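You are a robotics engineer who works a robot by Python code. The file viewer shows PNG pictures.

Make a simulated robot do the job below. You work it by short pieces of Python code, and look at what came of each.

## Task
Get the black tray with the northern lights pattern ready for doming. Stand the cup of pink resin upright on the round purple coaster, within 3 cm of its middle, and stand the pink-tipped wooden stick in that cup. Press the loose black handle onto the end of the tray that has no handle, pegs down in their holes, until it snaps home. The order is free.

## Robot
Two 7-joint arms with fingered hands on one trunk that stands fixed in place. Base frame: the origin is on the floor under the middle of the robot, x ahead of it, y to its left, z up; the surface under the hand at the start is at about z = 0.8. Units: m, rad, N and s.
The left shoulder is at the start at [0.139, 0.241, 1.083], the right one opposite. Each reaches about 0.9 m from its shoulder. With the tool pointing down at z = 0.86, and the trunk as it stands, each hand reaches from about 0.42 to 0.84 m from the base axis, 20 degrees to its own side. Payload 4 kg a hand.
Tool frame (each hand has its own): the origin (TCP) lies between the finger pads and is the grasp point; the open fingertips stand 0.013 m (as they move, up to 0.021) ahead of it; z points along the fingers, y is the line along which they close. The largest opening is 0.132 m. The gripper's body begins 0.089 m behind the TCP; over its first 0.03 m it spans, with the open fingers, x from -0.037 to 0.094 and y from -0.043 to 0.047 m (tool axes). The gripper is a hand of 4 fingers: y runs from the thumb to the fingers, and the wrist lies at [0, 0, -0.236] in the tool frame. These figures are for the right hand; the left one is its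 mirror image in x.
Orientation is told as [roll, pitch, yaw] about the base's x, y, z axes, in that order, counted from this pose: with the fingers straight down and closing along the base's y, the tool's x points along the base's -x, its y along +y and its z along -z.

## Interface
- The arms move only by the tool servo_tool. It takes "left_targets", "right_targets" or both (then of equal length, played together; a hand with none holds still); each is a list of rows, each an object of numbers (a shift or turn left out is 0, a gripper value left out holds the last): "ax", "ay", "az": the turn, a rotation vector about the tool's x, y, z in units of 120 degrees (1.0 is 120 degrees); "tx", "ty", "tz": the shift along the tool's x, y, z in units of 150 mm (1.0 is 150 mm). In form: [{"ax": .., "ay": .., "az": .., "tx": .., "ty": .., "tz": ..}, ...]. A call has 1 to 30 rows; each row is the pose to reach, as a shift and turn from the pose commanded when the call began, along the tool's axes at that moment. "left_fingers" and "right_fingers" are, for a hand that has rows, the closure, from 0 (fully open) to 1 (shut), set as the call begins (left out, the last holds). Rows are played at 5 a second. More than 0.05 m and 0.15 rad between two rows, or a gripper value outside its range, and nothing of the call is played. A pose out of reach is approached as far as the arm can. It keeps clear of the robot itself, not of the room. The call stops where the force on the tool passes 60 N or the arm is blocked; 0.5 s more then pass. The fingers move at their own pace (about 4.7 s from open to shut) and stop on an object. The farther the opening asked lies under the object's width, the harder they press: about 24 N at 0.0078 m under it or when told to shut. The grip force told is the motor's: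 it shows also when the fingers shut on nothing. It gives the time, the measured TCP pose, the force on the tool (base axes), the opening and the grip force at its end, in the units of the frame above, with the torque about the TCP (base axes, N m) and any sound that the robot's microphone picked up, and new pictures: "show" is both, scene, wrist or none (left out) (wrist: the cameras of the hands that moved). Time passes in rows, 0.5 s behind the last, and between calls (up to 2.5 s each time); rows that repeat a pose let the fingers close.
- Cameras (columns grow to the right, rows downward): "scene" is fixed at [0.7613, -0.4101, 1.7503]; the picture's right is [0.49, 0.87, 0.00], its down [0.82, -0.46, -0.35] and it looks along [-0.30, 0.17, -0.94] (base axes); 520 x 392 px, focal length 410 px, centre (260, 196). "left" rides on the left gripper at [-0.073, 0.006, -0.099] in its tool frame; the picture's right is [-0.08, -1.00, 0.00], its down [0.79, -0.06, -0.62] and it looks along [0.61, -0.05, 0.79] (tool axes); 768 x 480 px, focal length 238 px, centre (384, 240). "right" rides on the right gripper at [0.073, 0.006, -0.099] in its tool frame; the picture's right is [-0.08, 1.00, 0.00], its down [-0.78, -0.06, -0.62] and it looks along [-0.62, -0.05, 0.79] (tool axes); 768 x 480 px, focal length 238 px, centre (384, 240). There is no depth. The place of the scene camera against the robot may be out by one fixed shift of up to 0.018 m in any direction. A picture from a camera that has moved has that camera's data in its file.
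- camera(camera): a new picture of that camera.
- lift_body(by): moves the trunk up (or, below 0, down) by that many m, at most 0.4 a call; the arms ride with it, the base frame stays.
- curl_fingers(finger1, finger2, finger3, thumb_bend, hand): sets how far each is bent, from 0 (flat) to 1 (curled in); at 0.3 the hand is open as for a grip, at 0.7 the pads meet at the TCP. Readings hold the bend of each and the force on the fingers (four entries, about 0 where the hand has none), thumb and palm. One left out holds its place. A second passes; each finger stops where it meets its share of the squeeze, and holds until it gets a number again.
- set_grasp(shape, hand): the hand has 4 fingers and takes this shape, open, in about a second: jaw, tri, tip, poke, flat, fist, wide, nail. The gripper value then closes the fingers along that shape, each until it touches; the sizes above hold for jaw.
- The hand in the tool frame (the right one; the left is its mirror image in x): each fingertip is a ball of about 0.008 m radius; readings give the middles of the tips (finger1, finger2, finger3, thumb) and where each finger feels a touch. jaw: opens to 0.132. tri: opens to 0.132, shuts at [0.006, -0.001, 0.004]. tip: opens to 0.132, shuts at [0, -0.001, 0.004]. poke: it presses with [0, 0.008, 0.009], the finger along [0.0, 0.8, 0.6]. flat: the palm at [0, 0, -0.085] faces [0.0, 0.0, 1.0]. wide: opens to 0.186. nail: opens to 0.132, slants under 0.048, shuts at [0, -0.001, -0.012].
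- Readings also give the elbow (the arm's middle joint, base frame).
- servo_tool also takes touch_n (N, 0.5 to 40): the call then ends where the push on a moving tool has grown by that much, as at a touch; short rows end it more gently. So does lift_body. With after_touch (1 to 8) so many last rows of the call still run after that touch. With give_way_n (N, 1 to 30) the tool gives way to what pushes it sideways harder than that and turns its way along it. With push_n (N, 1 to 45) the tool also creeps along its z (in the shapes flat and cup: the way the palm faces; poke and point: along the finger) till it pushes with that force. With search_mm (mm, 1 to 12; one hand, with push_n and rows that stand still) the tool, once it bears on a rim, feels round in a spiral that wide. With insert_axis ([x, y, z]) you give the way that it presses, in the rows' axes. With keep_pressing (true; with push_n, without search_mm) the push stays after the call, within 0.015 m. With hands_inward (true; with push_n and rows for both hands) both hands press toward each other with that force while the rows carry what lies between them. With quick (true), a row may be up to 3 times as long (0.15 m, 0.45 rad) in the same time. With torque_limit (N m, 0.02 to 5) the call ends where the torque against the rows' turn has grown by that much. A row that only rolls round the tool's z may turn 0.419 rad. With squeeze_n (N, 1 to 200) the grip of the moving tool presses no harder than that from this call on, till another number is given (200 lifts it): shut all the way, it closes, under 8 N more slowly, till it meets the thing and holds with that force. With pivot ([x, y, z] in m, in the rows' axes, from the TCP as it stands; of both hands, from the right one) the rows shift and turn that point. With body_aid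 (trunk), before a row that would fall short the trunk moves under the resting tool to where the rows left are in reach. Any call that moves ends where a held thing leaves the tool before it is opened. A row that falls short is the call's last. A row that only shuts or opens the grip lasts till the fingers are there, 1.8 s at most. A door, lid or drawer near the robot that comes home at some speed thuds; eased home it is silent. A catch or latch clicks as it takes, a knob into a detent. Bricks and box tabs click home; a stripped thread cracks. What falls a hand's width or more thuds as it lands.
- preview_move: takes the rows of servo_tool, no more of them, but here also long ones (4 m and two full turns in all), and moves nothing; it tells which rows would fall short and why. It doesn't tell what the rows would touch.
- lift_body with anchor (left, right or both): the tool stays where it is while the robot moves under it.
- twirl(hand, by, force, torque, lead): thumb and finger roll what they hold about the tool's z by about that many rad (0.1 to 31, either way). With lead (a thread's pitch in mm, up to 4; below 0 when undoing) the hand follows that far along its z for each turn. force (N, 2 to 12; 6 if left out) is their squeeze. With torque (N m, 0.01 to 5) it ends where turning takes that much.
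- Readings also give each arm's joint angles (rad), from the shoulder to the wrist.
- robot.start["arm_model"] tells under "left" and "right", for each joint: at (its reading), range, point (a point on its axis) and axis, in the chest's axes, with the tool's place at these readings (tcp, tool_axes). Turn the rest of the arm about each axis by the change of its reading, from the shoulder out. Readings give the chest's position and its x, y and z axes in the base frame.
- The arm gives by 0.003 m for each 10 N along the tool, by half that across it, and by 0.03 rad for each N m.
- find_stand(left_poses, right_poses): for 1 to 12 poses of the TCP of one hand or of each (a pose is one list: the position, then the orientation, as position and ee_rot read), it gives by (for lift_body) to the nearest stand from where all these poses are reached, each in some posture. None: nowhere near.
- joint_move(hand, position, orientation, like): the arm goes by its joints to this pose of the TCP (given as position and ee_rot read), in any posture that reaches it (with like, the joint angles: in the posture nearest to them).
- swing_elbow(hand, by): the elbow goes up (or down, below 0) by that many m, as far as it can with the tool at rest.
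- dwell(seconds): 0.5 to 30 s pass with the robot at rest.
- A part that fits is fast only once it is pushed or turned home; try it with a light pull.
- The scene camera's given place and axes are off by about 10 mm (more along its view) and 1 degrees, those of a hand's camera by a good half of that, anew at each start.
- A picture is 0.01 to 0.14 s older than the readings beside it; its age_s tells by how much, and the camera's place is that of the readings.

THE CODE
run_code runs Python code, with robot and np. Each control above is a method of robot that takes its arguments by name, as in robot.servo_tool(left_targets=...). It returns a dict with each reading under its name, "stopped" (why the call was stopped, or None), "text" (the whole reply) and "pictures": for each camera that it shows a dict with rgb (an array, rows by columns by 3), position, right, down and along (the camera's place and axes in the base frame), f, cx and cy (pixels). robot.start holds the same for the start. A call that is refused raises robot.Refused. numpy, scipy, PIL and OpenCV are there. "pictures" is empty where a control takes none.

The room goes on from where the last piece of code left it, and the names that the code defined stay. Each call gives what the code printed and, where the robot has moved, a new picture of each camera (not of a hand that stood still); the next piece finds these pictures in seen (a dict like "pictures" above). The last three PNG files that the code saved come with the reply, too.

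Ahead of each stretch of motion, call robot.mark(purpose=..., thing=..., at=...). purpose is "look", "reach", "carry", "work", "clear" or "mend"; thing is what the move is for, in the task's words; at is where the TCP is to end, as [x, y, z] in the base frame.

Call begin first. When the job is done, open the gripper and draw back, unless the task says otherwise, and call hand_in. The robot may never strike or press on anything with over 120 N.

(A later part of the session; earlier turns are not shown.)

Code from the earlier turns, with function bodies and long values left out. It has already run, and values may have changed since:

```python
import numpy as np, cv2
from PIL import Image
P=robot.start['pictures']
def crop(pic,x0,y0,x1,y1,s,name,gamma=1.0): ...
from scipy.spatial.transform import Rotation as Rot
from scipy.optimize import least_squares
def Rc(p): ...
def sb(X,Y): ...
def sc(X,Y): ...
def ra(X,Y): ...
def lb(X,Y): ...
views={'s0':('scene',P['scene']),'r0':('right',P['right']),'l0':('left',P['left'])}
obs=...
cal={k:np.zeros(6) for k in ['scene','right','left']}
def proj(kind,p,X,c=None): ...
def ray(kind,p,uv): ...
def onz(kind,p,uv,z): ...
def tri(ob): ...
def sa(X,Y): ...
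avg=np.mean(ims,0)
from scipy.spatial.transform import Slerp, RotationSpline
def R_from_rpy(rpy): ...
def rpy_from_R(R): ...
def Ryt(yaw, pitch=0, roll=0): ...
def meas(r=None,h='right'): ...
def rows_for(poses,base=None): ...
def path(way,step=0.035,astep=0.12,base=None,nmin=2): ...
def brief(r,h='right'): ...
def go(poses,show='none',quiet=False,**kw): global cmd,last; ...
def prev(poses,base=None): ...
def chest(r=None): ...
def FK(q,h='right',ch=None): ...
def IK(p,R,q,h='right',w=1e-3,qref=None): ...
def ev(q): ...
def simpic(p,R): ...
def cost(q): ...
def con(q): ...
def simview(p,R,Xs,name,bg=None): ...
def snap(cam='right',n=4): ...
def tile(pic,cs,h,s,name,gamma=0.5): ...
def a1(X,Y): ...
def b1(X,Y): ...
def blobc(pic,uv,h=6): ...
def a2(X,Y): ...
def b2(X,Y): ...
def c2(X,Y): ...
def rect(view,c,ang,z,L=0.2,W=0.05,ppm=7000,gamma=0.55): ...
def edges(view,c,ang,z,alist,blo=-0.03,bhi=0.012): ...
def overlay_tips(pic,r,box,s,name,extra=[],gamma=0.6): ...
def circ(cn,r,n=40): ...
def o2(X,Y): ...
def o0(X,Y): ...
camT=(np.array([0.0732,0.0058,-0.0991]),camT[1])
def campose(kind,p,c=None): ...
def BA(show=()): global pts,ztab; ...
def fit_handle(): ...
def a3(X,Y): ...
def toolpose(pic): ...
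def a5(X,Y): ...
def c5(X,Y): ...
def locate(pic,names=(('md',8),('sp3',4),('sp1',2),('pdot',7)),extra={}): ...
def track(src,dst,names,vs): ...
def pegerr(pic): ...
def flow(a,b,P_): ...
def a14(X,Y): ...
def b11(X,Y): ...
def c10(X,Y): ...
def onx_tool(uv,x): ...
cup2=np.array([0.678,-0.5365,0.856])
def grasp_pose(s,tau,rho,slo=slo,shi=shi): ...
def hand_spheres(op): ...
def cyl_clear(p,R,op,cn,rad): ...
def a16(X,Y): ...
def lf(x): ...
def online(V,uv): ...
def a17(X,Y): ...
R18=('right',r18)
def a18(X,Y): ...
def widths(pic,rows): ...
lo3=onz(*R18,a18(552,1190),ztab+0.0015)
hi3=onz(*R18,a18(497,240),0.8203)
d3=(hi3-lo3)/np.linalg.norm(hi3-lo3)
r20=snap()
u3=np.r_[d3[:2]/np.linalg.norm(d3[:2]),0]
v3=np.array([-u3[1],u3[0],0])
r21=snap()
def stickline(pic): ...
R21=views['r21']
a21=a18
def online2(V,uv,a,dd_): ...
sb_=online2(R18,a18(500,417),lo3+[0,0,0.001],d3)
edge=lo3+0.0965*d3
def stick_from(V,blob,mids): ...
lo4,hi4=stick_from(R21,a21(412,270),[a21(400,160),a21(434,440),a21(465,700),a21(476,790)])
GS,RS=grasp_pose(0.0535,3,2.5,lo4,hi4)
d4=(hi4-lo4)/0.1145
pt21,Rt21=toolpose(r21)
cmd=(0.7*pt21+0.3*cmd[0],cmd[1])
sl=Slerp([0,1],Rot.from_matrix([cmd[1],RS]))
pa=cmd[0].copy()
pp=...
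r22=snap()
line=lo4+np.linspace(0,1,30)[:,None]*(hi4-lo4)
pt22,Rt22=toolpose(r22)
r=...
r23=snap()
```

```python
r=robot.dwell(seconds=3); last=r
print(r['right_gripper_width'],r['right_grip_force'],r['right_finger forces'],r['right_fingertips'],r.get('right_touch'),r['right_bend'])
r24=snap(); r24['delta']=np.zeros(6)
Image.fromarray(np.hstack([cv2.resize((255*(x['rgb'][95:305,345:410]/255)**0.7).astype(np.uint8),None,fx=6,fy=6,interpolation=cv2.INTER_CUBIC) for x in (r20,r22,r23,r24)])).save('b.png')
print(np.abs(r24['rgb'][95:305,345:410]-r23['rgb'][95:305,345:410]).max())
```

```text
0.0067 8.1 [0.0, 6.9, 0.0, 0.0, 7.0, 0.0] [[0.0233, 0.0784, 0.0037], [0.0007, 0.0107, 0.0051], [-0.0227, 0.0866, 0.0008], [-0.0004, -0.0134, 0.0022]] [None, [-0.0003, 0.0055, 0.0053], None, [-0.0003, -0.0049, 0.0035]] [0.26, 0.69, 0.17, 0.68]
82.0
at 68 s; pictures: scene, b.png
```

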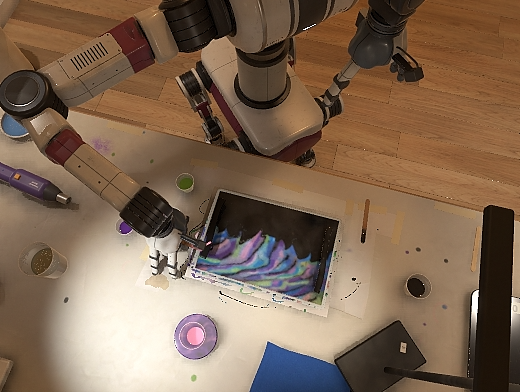

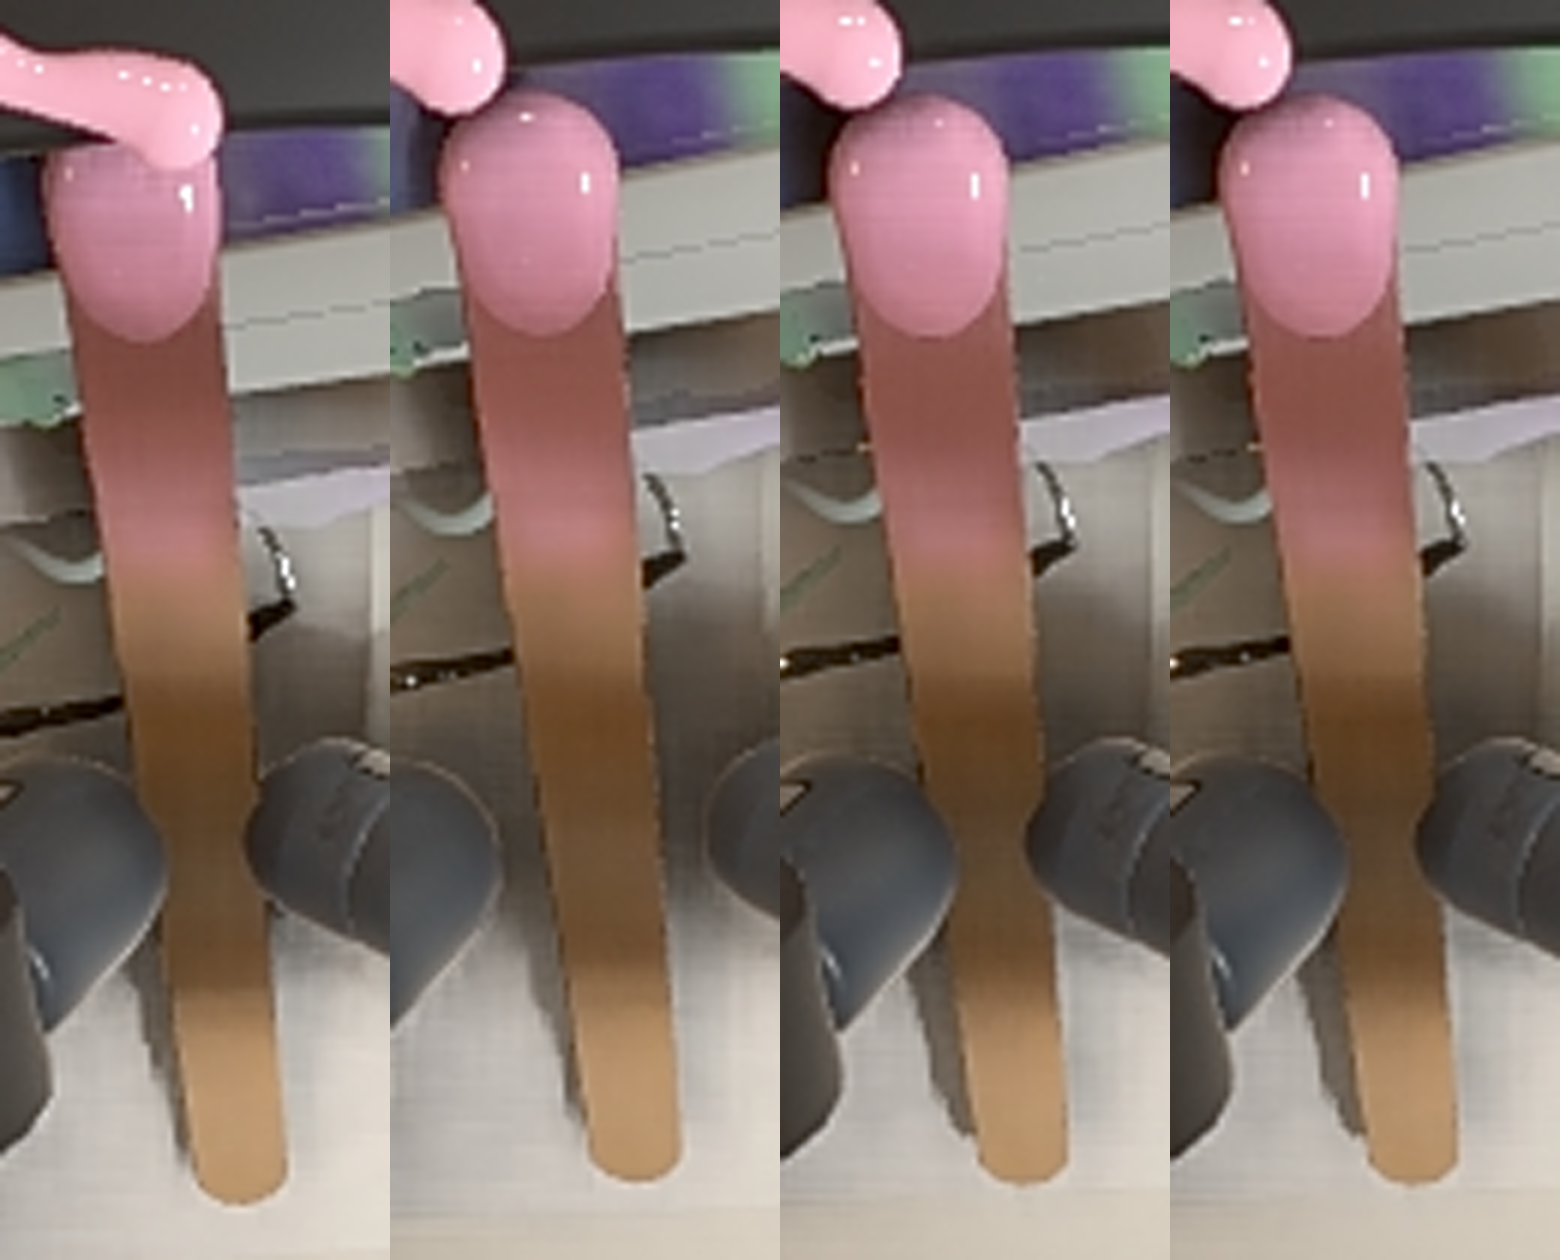

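```python
# stick in the tool frame from the picture and the touch height
def onz_tool(uv,z):
    o=camT[0]+camT[1]@cal['right'][:3]; R=camT[1]@Rot.from_rotvec(cal['right'][3:]).as_matrix()
    d=R@np.array([(uv[0]-384)/238.2,(uv[1]-240)/238.2,1]); return o+d*(z-o[2])/d[2]
dT=RS.T@d4; print(dT)
tipT=onz_tool((345+(1307-1170)/6,95+95/6),0.005+0.061*dT[2]); lowT=onz_tool((345+(1415-1170)/6,95+1185/6),0.005-0.0535*dT[2]-0.0005); print(tipT,lowT,np.linalg.norm(tipT-lowT))
def hand_spheres(op):
    k=(op-0.012)/0.025
    ch=[[([0,-0.0134,0.003],.009),([0,-0.025-0.010*k,-0.015-0.002*k],.011),([0,-0.042-0.009*k,-0.045-0.004*k],.014),([0,-0.035,-0.09],.014)],
        [([0,0.0107,0.005],.008),([0,0.029+0.011*k,-0.012],.0105),([0,0.041+0.007*k,-0.045],.013)],
        [([-.006,-0.0145,0.0143],.0005),([.006,-0.0145,0.0143],.0005)],[([-.006,0.010,0.0148],.0005),([.006,0.010,0.0148],.0005)]]
    for x in (-.023,.023): ch+= [[([x,0.099,-0.009],.011),([x,0.075,0.005],.011),([x,0.04,-0.09],.013)]]
    ch.append([([0.073,0.006,-0.099],.024),([0.0,0,-0.12],.045),([0,0,-0.236],.055)])
    out=[]
    for c_ in ch:
        for (a,ra_),(b,rb) in zip(c_[:-1],c_[1:]):
            for t in np.linspace(0,1,6): out.append(np.r_[np.array(a)*(1-t)+np.array(b)*t,ra_*(1-t)+rb*t])
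    return np.array(out)
def place_pose(yaw,alpha,off,zt):
    R=Ryt(yaw,-60); a=np.radians(alpha); h=np.array([np.cos(np.radians(yaw)),np.sin(np.radians(yaw)),0])
    want=-h*np.sin(a)+[0,0,-np.cos(a)]; have=R@(tipT-lowT)/np.linalg.norm(tipT-lowT)
    ax=np.cross(have,want); R=Rot.from_rotvec(ax/np.linalg.norm(ax)*np.arcsin(np.linalg.norm(ax))).as_matrix()@R
    return np.r_[cup2[:2],zt]+off*h-R@tipT,R
for al_ in (24,28,32):
    for off in (0,0.004):
        for zt in (0.812,0.815):
            p,R=place_pose(-95,al_,off,zt); print(al_,off,zt,'shaft at rim',round(off+(0.856-zt)*np.tan(np.radians(al_)),4),np.round(cyl_clear(p,R,0.007,cup2,0.0275),4))
PP,RP=place_pose(-95,29,0.001,0.814)
u4=np.r_[d4[:2]/np.linalg.norm(d4[:2]),0]; v4=np.array([-u4[1],u4[0],0])
first=[(GS+a*u4+b*v4+[0,0,z],grasp_pose(0.0535,t,2.5,lo4,hi4)[1]) for a,b,z,t in [(-0.001,-0.002,0.0055,2.5),(-0.004,-0.006,0.008,1),(-0.009,-0.012,0.0115,-1.5),(-0.014,-0.020,0.017,-5),(-0.016,-0.031,0.026,-9)]]
above=PP+[0,0.004,0.056]
rest=path([([0.575,-0.552,0.905],Slerp([0,1],Rot.from_matrix([first[-1][1],RP]))(0.5).as_matrix()),(above,RP)],step=0.018,astep=0.09,base=first[-1])[1:]
ppc=first+rest
for p,R in ppc:
    t=p+R@tipT; print(p.round(3),'tip',t.round(3),'u',((t-hi4)@u4).round(3),'tip-cup',round(np.linalg.norm(t[:2]-cup2[:2]),3),'blue',round(cyl_clear(p,R,.007,pts['bluerim'],0.0225)[0],4),'pink,table',np.round(cyl_clear(p,R,.007,cup2,0.0275),3),'cam',(p+R@[0.094,0,-0.089]).round(3))
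r=prev(ppc+[(PP,RP)])
```

```text
[ 0.99496315  0.         -0.10024136]
[ 0.0607948   0.00018404 -0.00111472] [-0.05250072 -0.00117956  0.00986291] 0.11383428140240462
24 0 0.812 shaft at rim 0.0196 [0.0035 0.0058]
24 0 0.815 shaft at rim 0.0183 [0.0065 0.0088]
24 0.004 0.812 shaft at rim 0.0236 [0.0038 0.0058]
24 0.004 0.815 shaft at rim 0.0223 [0.0067 0.0088]
28 0 0.812 shaft at rim 0.0234 [0.002  0.0125]
28 0 0.815 shaft at rim 0.0218 [0.005  0.0155]
28 0.004 0.812 shaft at rim 0.0274 [0.0034 0.0125]
28 0.004 0.815 shaft at rim 0.0258 [0.0061 0.0155]
32 0 0.812 shaft at rim 0.0275 [0.0015 0.019 ]
32 0 0.815 shaft at rim 0.0256 [0.0041 0.022 ]
32 0.004 0.812 shaft at rim 0.0315 [0.0033 0.019 ]
32 0.004 0.815 shaft at rim 0.0296 [0.0059 0.022 ]
[ 0.471 -0.476  0.821] tip [ 0.518 -0.438  0.825] u -0.001 tip-cup 0.188 blue 0.0086 pink,table [ 0.089 -0.001] cam [ 0.543 -0.422  0.914]
[ 0.471 -0.481  0.824] tip [ 0.518 -0.443  0.826] u -0.004 tip-cup 0.185 blue 0.0098 pink,table [0.089 0.002] cam [ 0.545 -0.426  0.914]
[ 0.471 -0.489  0.827] tip [ 0.518 -0.45   0.827] u -0.009 tip-cup 0.182 blue 0.0125 pink,table [0.089 0.006] cam [ 0.548 -0.431  0.913]
[ 0.472 -0.498  0.832] tip [ 0.519 -0.46   0.828] u -0.014 tip-cup 0.177 blue 0.0185 pink,table [0.089 0.01 ] cam [ 0.553 -0.437  0.913]
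[ 0.477 -0.508  0.842] tip [ 0.524 -0.47   0.833] u -0.016 tip-cup 0.168 blue 0.0309 pink,table [0.086 0.017] cam [ 0.562 -0.443  0.915]
[ 0.489 -0.515  0.852] tip [ 0.533 -0.476  0.84 ] u -0.013 tip-cup 0.157 blue 0.0473 pink,table [0.073 0.028] cam [ 0.572 -0.443  0.919]
[ 0.501 -0.523  0.862] tip [ 0.543 -0.482  0.846] u -0.009 tip-cup 0.145 blue 0.0638 pink,table [0.061 0.038] cam [ 0.583 -0.442  0.922]
[ 0.514 -0.53   0.871] tip [ 0.553 -0.488  0.852] u -0.005 tip-cup 0.134 blue 0.0804 pink,table [0.051 0.048] cam [ 0.593 -0.442  0.924]
[ 0.527 -0.537  0.881] tip [ 0.563 -0.494  0.858] u -0.001 tip-cup 0.122 blue 0.0966 pink,table [0.044 0.058] cam [ 0.603 -0.442  0.925]
[ 0.54  -0.543  0.889] tip [ 0.574 -0.5    0.862] u 0.004 tip-cup 0.11 blue 0.1119 pink,table [0.039 0.066] cam [ 0.612 -0.442  0.925]
[ 0.553 -0.547  0.896] tip [ 0.584 -0.505  0.866] u 0.009 tip-cup 0.099 blue 0.1258 pink,table [0.036 0.073] cam [ 0.621 -0.441  0.924]
[ 0.567 -0.551  0.902] tip [ 0.594 -0.508  0.868] u 0.015 tip-cup 0.088 blue 0.138 pink,table [0.032 0.078] cam [ 0.63  -0.439  0.921]
[ 0.58  -0.553  0.907] tip [ 0.605 -0.511  0.869] u 0.021 tip-cup 0.078 blue 0.1487 pink,table [0.031 0.082] cam [ 0.638 -0.437  0.916]
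[ 0.594 -0.554  0.911] tip [ 0.615 -0.514  0.87 ] u 0.027 tip-cup 0.067 blue 0.1594 pink,table [0.031 0.085] cam [ 0.645 -0.435  0.911]
[ 0.607 -0.555  0.915] tip [ 0.625 -0.517  0.871] u 0.033 tip-cup 0.056 blue 0.1701 pink,table [0.033 0.087] cam [ 0.653 -0.434  0.906]
[ 0.621 -0.556  0.918] tip [ 0.635 -0.52   0.872] u 0.039 tip-cup 0.046 blue 0.1809 pink,table [0.036 0.089] cam [ 0.66  -0.434  0.901]
[ 0.635 -0.557  0.921] tip [ 0.646 -0.523  0.872] u 0.045 tip-cup 0.035 blue 0.1915 pink,table [0.039 0.09 ] cam [ 0.666 -0.435  0.895]
[ 0.648 -0.558  0.923] tip [ 0.656 -0.527  0.872] u 0.052 tip-cup 0.024 blue 0.2021 pink,table [0.044 0.086] cam [ 0.673 -0.436  0.889]
[ 0.662 -0.559  0.925] tip [ 0.667 -0.53   0.871] u 0.058 tip-cup 0.013 blue 0.2124 pink,table [0.049 0.08 ] cam [ 0.679 -0.438  0.882]
[ 0.672 -0.559  0.925] tip [ 0.674 -0.532  0.871] u 0.062 tip-cup 0.006 blue 0.2192 pink,table [0.054 0.075] cam [ 0.683 -0.439  0.877]
[ 0.676 -0.559  0.925] tip [ 0.678 -0.533  0.87 ] u 0.064 tip-cup 0.003 blue 0.2225 pink,table [0.055 0.072] cam [ 0.685 -0.44   0.875]
every row is in reach
right fingertips at the last pose, as now bent (base frame): [[0.754, -0.563, 0.845], [0.687, -0.568, 0.867], [0.761, -0.58, 0.888], [0.663, -0.564, 0.868]]
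at 68 s; pictures: scene
```

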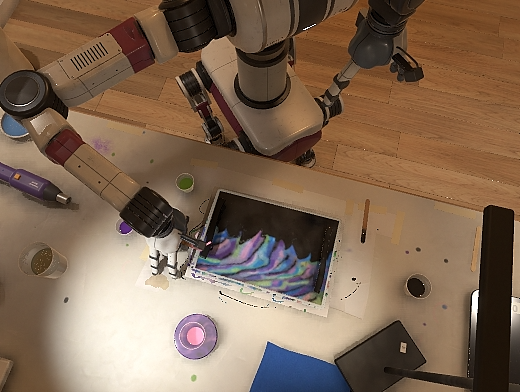

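```python
robot.mark(purpose='carry',thing='pink-tipped wooden stick',at=PP.tolist())
r=go(ppc)
r25=snap(); r25['delta']=np.zeros(6)
overlay_tips(r25,r,(230,0,530,320),4,'a.png',[stickline(r25),circ(cup2,0.0275,80)],gamma=1.0)
s25=snap('scene'); 
im=cv2.resize(s25['rgb'][290:380,150:250].astype(np.uint8),None,fx=10,fy=10,interpolation=cv2.INTER_CUBIC)
for u in (proj('scene',s25,stickline(r25)[::3])-[150,290])*10: cv2.circle(im,(int(u[0]),int(u[1])),2,(255,0,0),-1)
Image.fromarray(im).save('b.png')
```

```text
clock: 72.0
right_position: [0.6761, -0.5582, 0.9232]
right_ee_rot: [-0.026, -1.157, -1.628]
right_contact_force: [-0.1, -0.5, -0.5]
right_moment: [0.01, -0.01, -0.03]
right_gripper_width: 0.0067
right_grip_force: 8.3
right_shape: tip
right_bend: [0.26, 0.69, 0.17, 0.68]
right_finger forces: [0.1, 6.8, 0.1, 0.1, 6.9, 0.1]
right_fingertips: [[0.0233, 0.0784, 0.0037], [0.0007, 0.0107, 0.0051], [-0.0227, 0.0866, 0.0008], [-0.0001, -0.0118, 0.0033]]
right_touch: [-, [-0.0003, 0.0053, 0.0051], -, [0.0001, -0.0056, 0.0048]]
right_joint angles: [2.285, 0.606, 0.667, 1.269, -1.997, -1.723, 0.654]
right_elbow: [0.4264, -0.4215, 1.1612]
right joints allow a turn about the tool's z of: [2.443, -3.665]
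trunk travel left (down, up): [-0.101, 0.251]
chest position: [0.1208, -0.0001, 1.0898]
chest axes: [[0.9377, 0.0, -0.3474], [0.0, 1.0, 0.0], [0.3474, 0.0, 0.9377]]
at 72 s; pictures: scene, right, a.png, b.png
```

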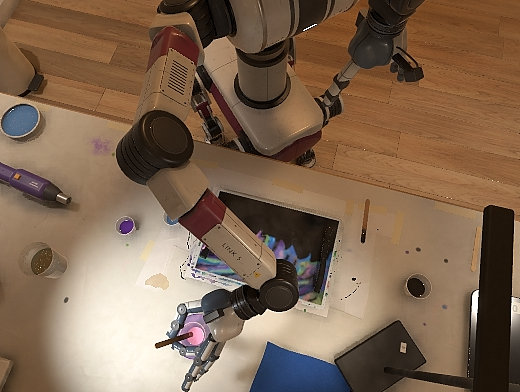

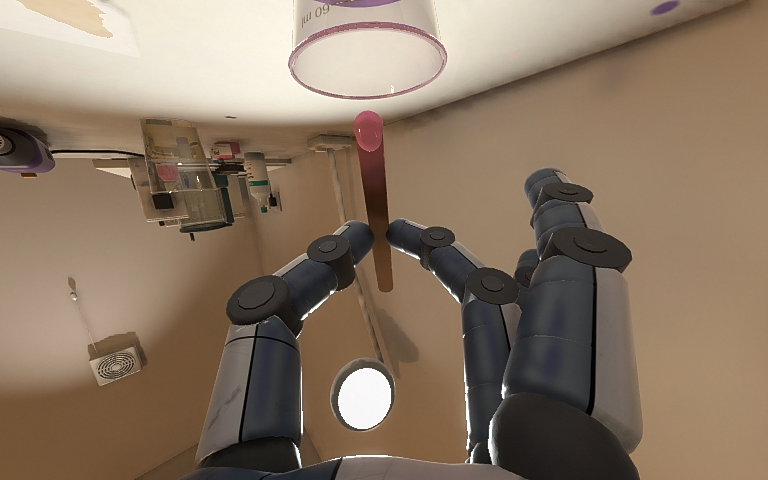

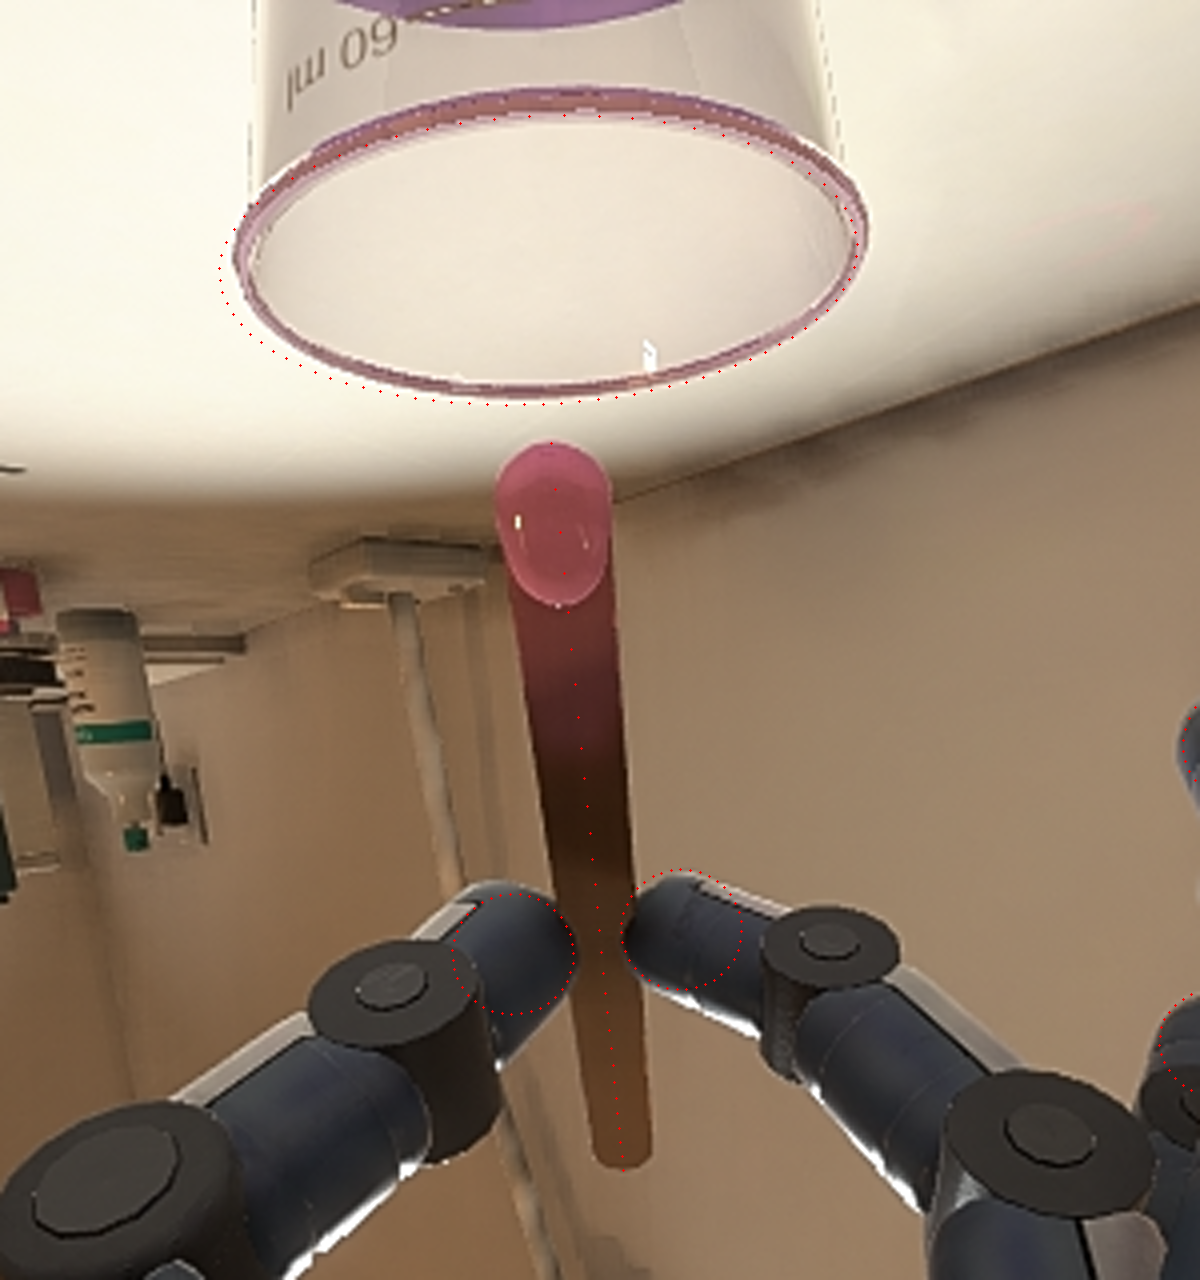

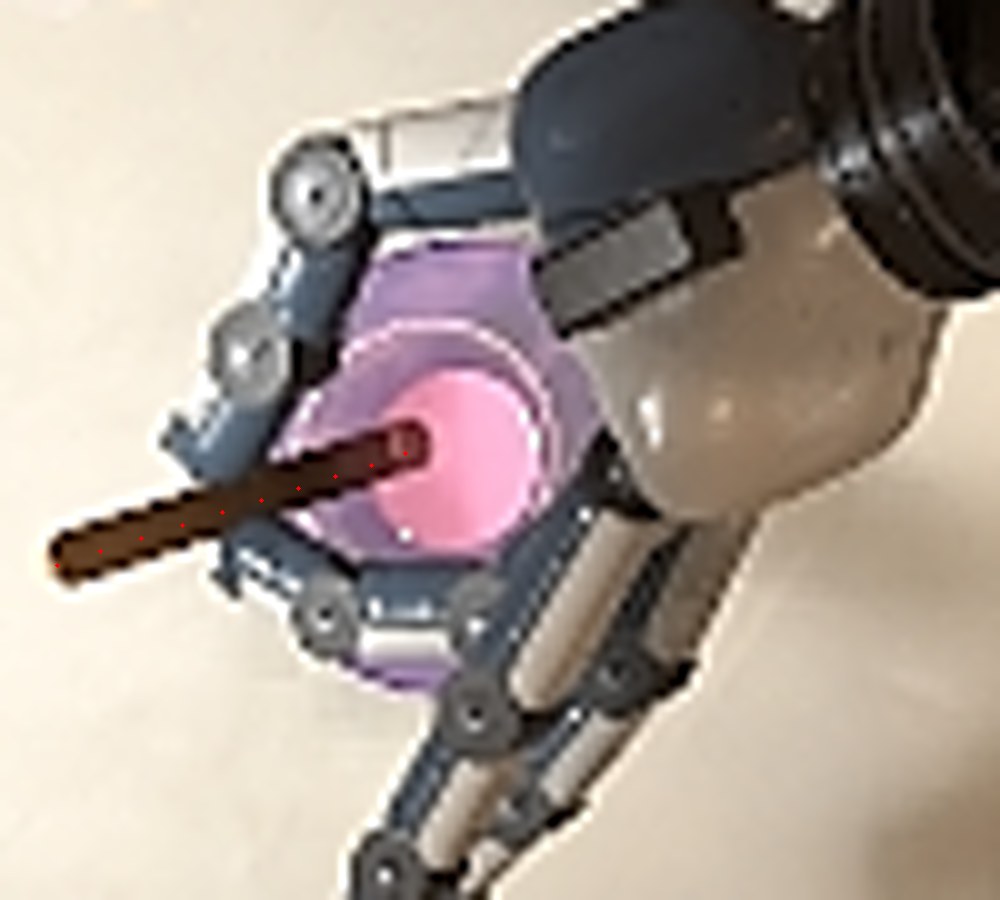

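```python
pt25,Rt25=toolpose(r25); print(pt25,cmd[0],np.degrees(Rot.from_matrix(Rt25@cmd[1].T).as_rotvec()))
cmd=(pt25+[-0.001,0,0.0005],cmd[1])
PP,RP=place_pose(-95,29,0.0,0.8133); print(PP,cyl_clear(PP,RP,0.007,cup2,0.0275))
r=go(path([(PP+[0,0.003,0.015],RP),(PP,RP)],step=0.011))
r26=snap(); r26['delta']=np.zeros(6)
overlay_tips(r26,r,(230,40,530,340),4,'a.png',[stickline(r26),circ(cup2,0.0275,80)],gamma=1.0)
```

```text
[ 0.67641174 -0.55866875  0.92352258] [ 0.67625717 -0.558678    0.92532106] [ 0.03823235 -0.15033551  0.19533011]
[ 0.67634433 -0.5616818   0.86862106] (np.float64(0.0030481211619633984), np.float64(0.01542062252795362))
clock: 74.0
right_position: [0.6768, -0.5606, 0.869]
right_ee_rot: [-0.021, -1.156, -1.631]
right_contact_force: [-0.1, 0.2, 0.0]
right_moment: [-0.03, 0.01, -0.01]
right_gripper_width: 0.0067
right_grip_force: 8.0
right_shape: tip
right_bend: [0.26, 0.69, 0.17, 0.68]
right_finger forces: [0.0, 6.9, 0.0, 0.1, 6.9, 0.0]
right_fingertips: [[0.0233, 0.0784, 0.0037], [0.0007, 0.0107, 0.0051], [-0.0227, 0.0866, 0.0008], [-0.0001, -0.0118, 0.0033]]
right_touch: [-, [-0.0002, 0.005, 0.0042], -, [0.0005, -0.0055, 0.0039]]
right_joint angles: [2.155, 0.583, 0.674, 1.201, -2.012, -1.665, 0.71]
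right_elbow: [0.4331, -0.4112, 1.1313]
right joints allow a turn about the tool's z of: [2.443, -3.665]
trunk travel left (down, up): [-0.101, 0.251]
chest position: [0.1186, -0.0008, 1.0913]
chest axes: [[0.9393, 0.0, -0.3431], [0.0, 1.0, 0.0], [0.3431, 0.0, 0.9393]]
at 75 s; pictures: scene, right, a.png
```

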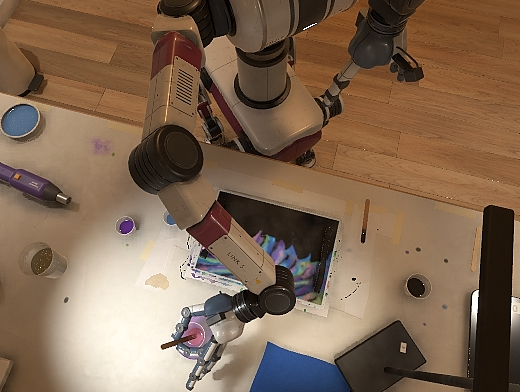

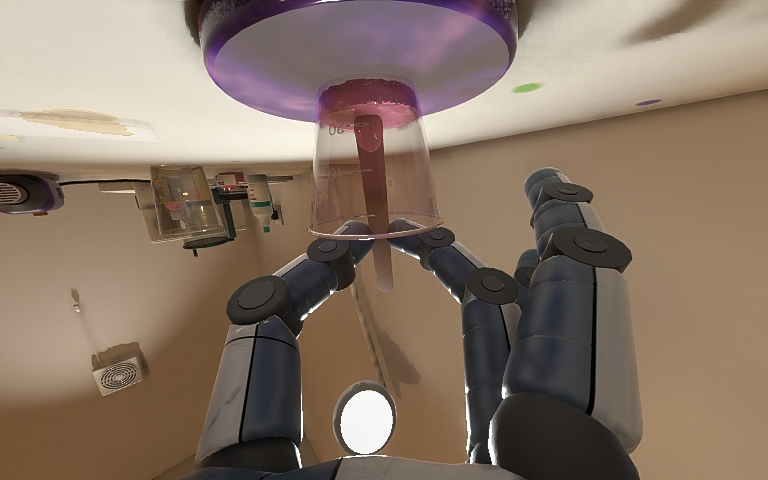

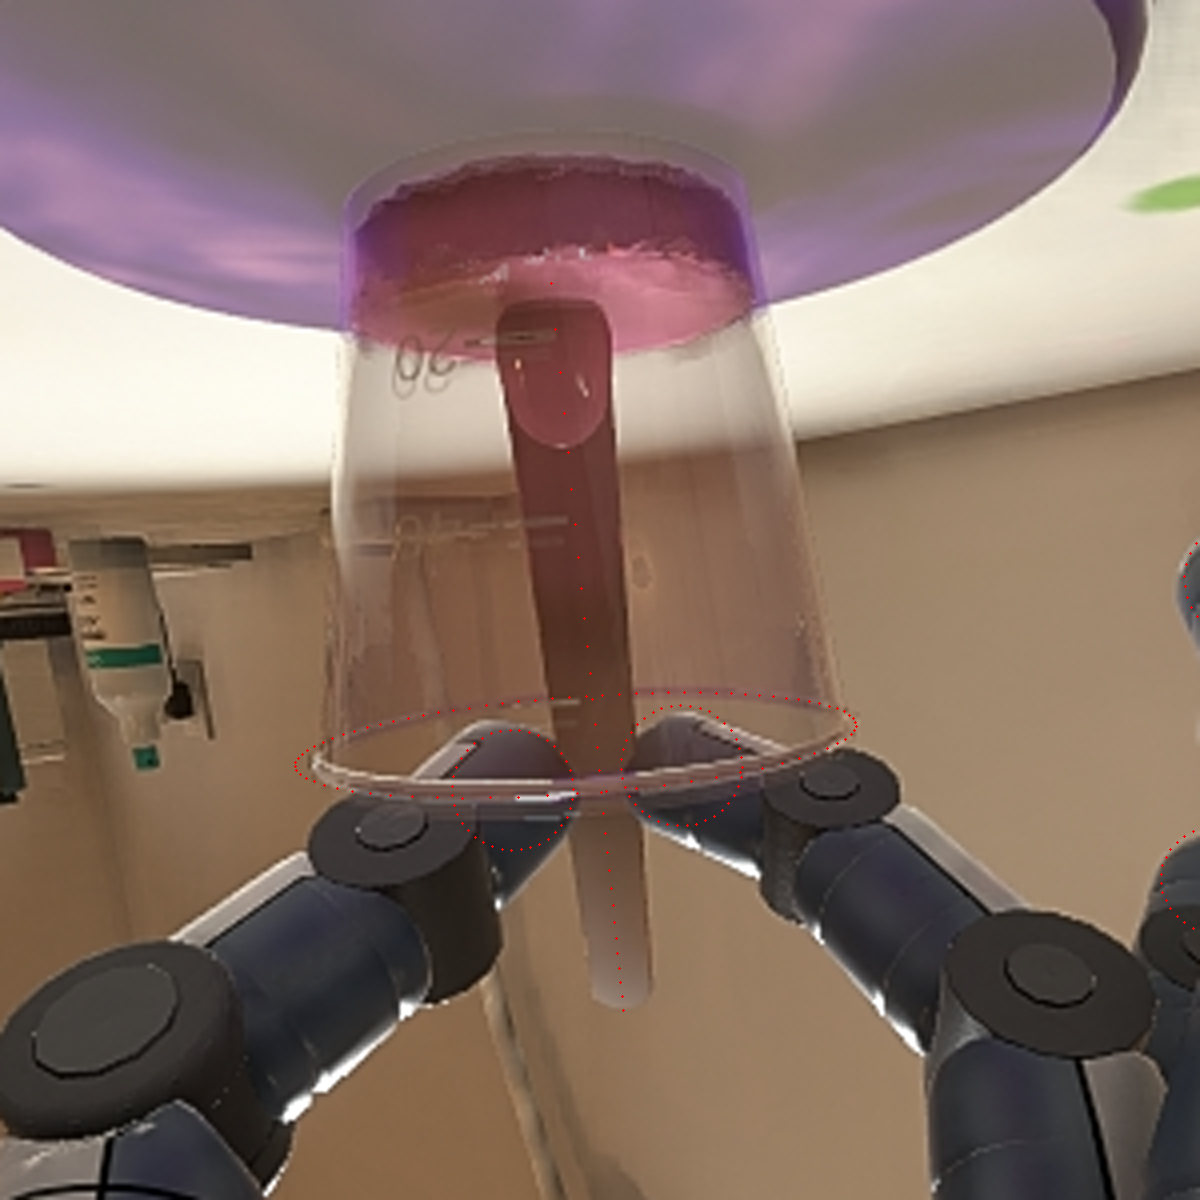

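```python
END=np.array([0.645,-0.475,0.99])
robot.mark(purpose='clear',thing='pink-tipped wooden stick',at=END.tolist())
pp=[(PP,RP)]*4+path([(PP+[0.001,0.022,0.03],RP),(END,Ryt(-92,-52))],step=0.026)
r=go(pp,right_fingers=0.6)
r27=snap(); r27['delta']=np.zeros(6)
s27=snap('scene',6)
crop(s27,100,160,400,380,5,'a.png',0.8)
crop(r27,200,0,600,250,4,'b.png',0.9)
```

```text
clock: 78.8
right_position: [0.6452, -0.4744, 0.9904]
right_ee_rot: [0.0, -0.9, -1.606]
right_contact_force: [0.3, 0.3, 0.4]
right_moment: [0.0, 0.01, -0.04]
right_gripper_width: 0.0526
right_grip_force: 0.0
right_shape: tip
right_bend: [0.02, 0.54, 0.02, 0.54]
right_finger forces: [0.0, 0.0, 0.0, 0.0, 0.0, 0.1]
right_fingertips: [[0.0237, 0.1009, -0.0107], [-0.0005, 0.0345, 0.0056], [-0.0226, 0.1024, -0.0124], [-0.0001, -0.0356, 0.0036]]
right_joint angles: [2.583, 0.627, 0.688, 1.534, -1.717, -1.749, 0.668]
right_elbow: [0.3851, -0.4239, 1.2397]
right joints allow a turn about the tool's z of: [2.269, -3.665]
trunk travel left (down, up): [-0.101, 0.251]
chest position: [0.1195, 0.001, 1.0878]
chest axes: [[0.9368, 0.0, -0.3499], [0.0, 1.0, -0.0001], [0.3499, 0.0001, 0.9368]]
at 79 s; pictures: scene, right, a.png, b.png
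```

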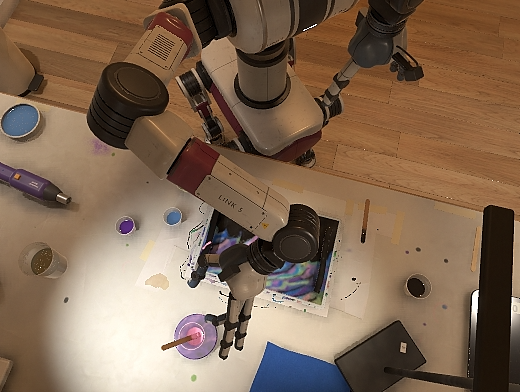

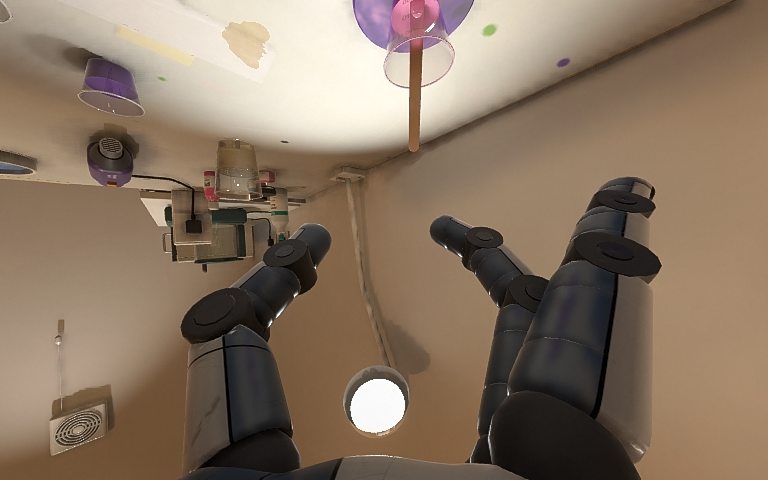

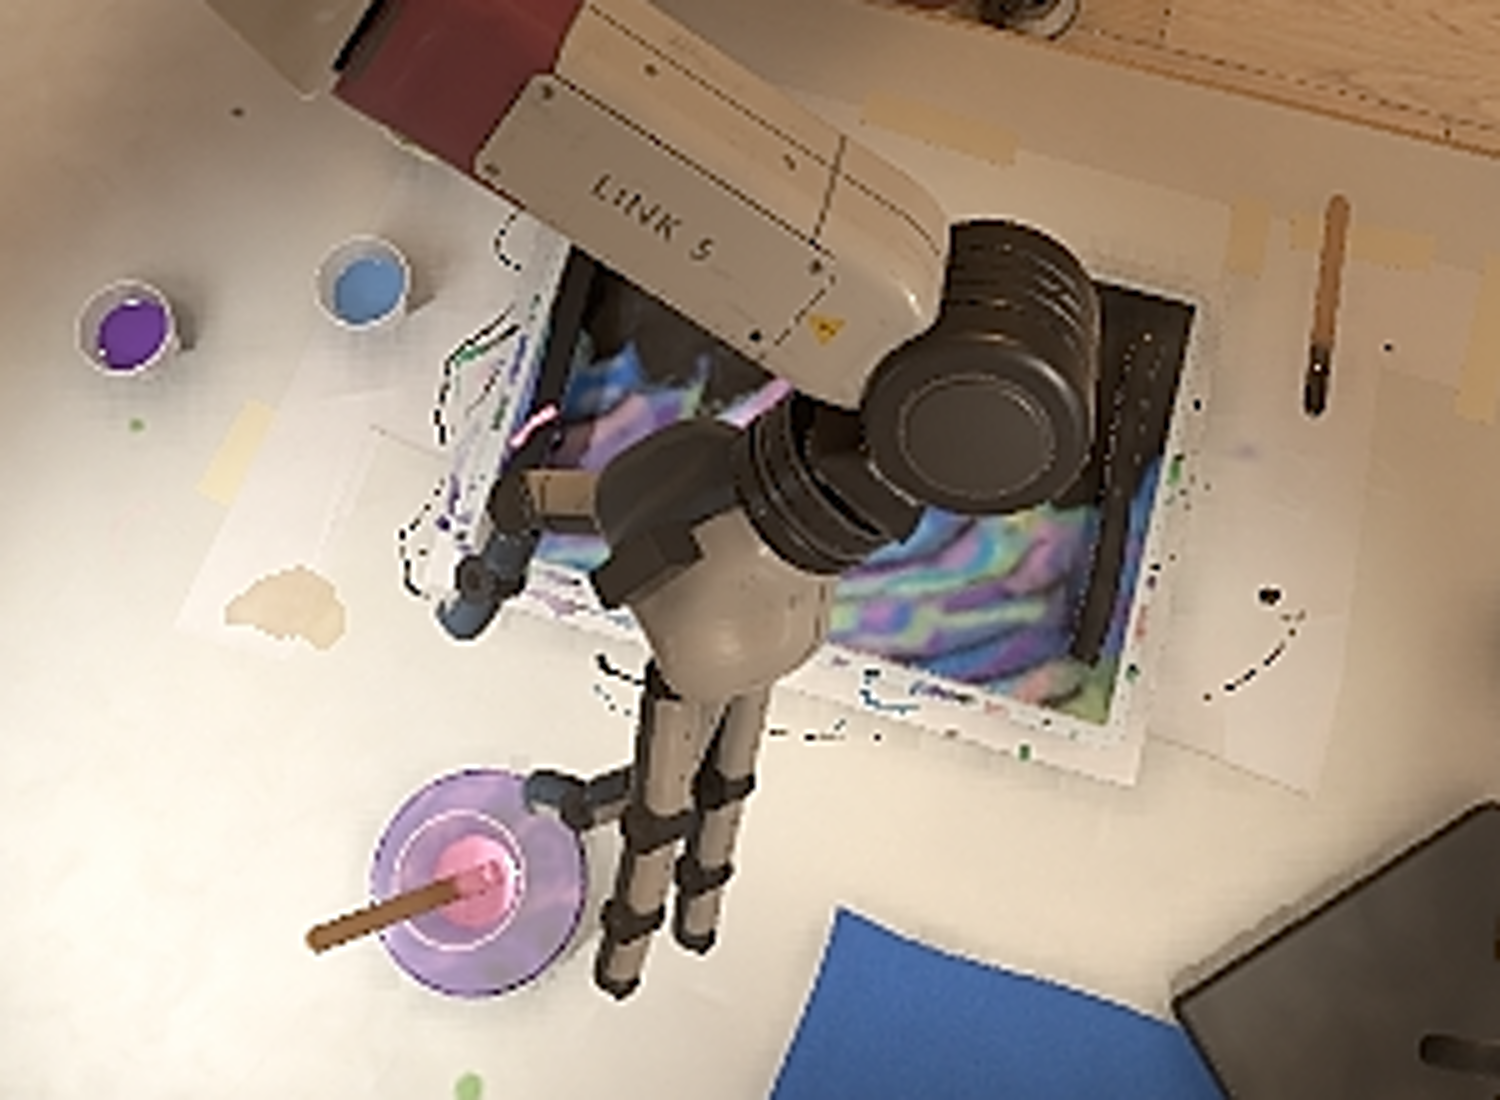

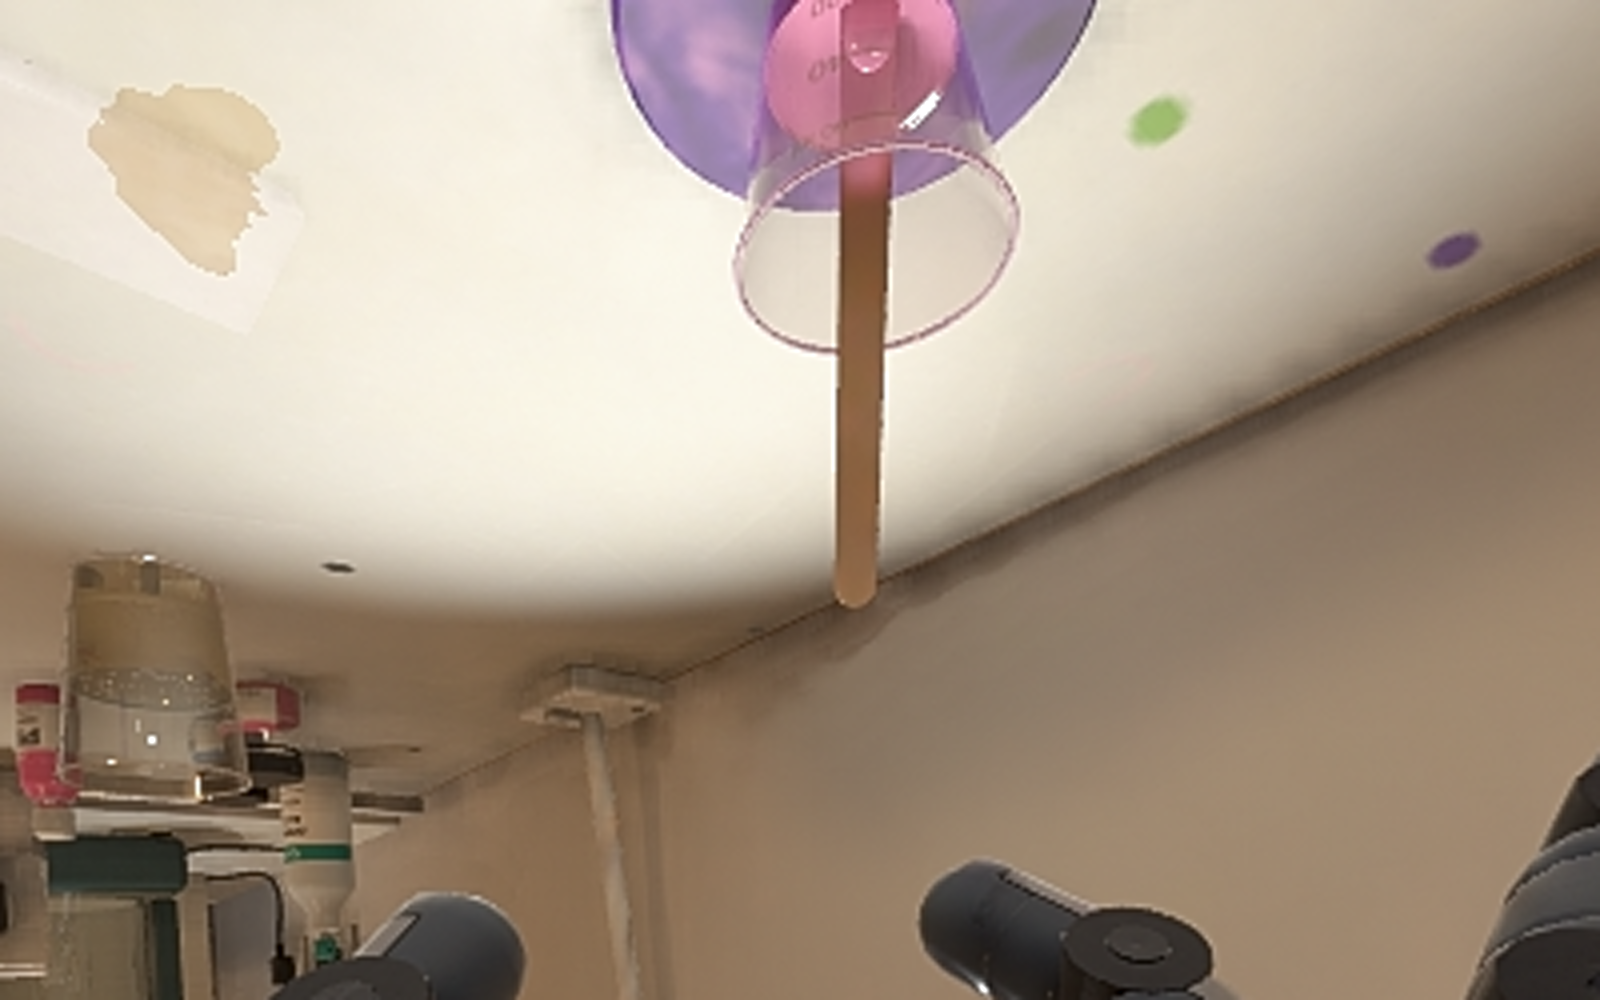

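```python
r=robot.dwell(seconds=2); print(r.get('heard'))
r28=snap(); r28['delta']=np.zeros(6); s28=snap('scene',6)
views['r27']=('right',r27); views['s27']=('scene',s27)
top=tri({'r27':(200+856/4,607/4),'s27':(100+308/5,160+944/5)}); rim=tri({'r27':(200+877/4,252/4),'s27':(100+460/5,160+881/5)})
cc=onz(*views['s27'],(100+478/5,160+884/5),0.807)
print('rim',rim,'coaster',cc,'offset',np.linalg.norm(rim[:2]-cc[:2]),'stick top',top,'lean',np.degrees(np.arctan2(np.linalg.norm(top[:2]-rim[:2])-0.0255,top[2]-rim[2])))
flow(r27,r28,{'stick_top':(414,149),'rim':(453,55),'dot':(489,30)})
Image.fromarray(np.hstack([cv2.resize(x.astype(np.uint8),None,fx=1.6,fy=1.6,interpolation=cv2.INTER_CUBIC) for x in (avg,s28['rgb'])])).save('a.png')
l2=snap('left'); Image.fromarray(np.hstack([cv2.resize(np.asarray(x['rgb'])[0:260,460:768].astype(np.uint8),None,fx=2.5,fy=2.5,interpolation=cv2.INTER_CUBIC) for x in (P['left'],l2)])).save('b.png')
```

```text
None
rim [ 0.67866889 -0.53835528  0.85250099] coaster [ 0.67887727 -0.53812513  0.807     ] offset 0.00031046474125458423 stick top [ 0.67464194 -0.59457876  0.90077798] lean 32.59416982746753
{'stick_top': [-0.10000000149011612, 0.699999988079071], 'rim': [-0.20000000298023224, 0.699999988079071], 'dot': [0.5, 0.0]}
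at 81 s; pictures: scene, a.png, b.png
```

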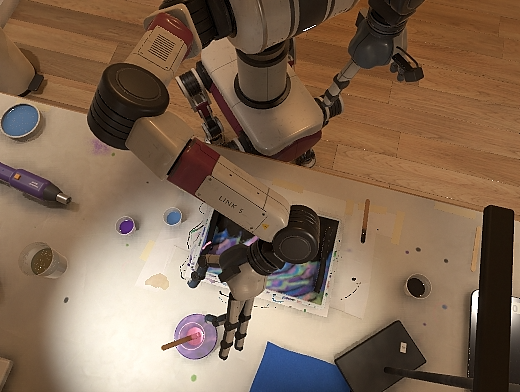

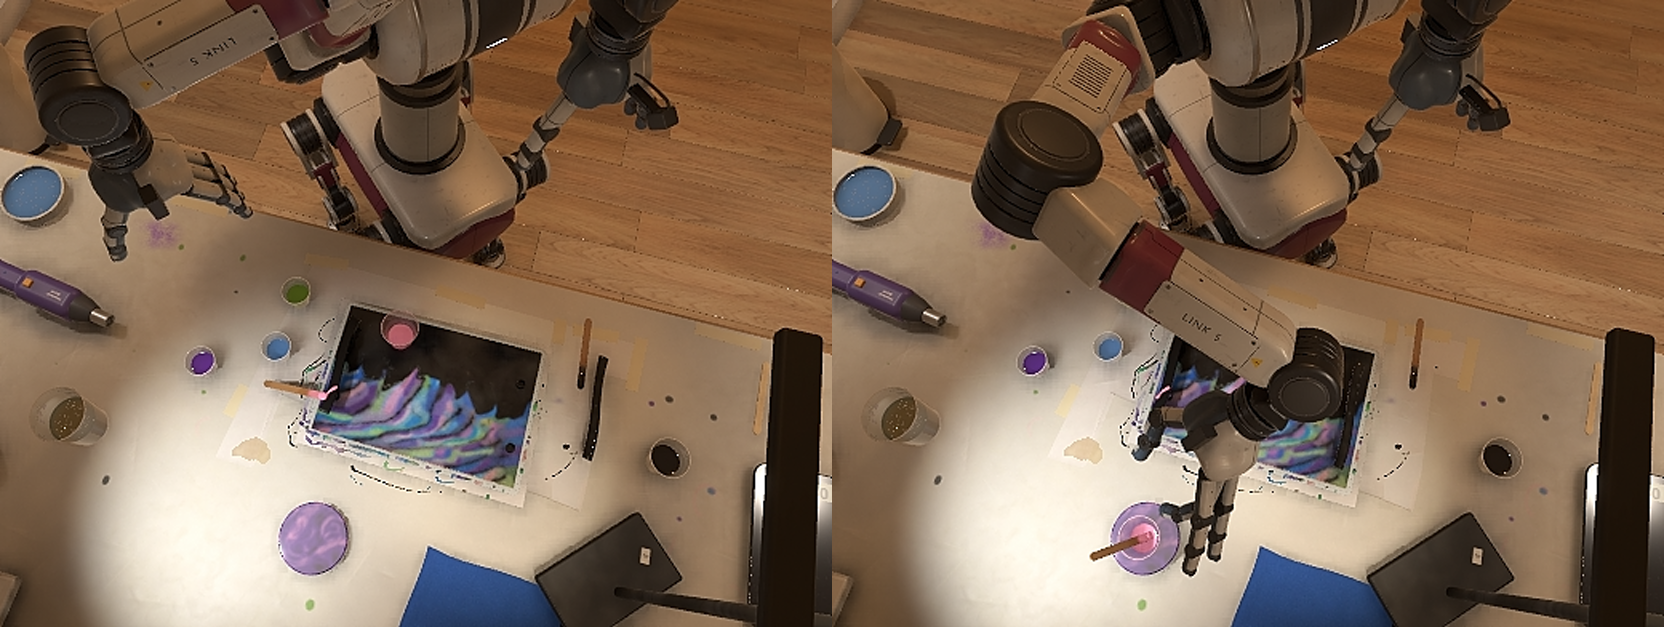

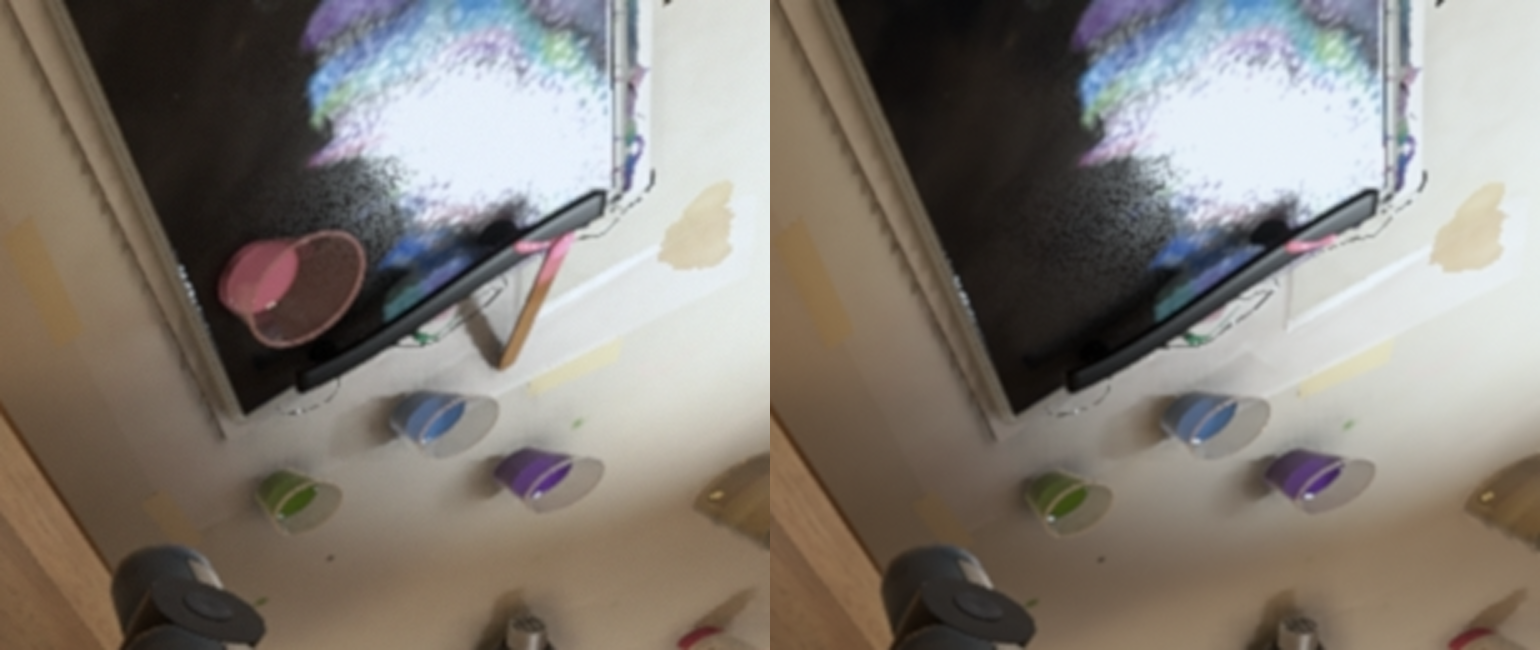

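Request:
hand_in()

```text
Handed in.
```

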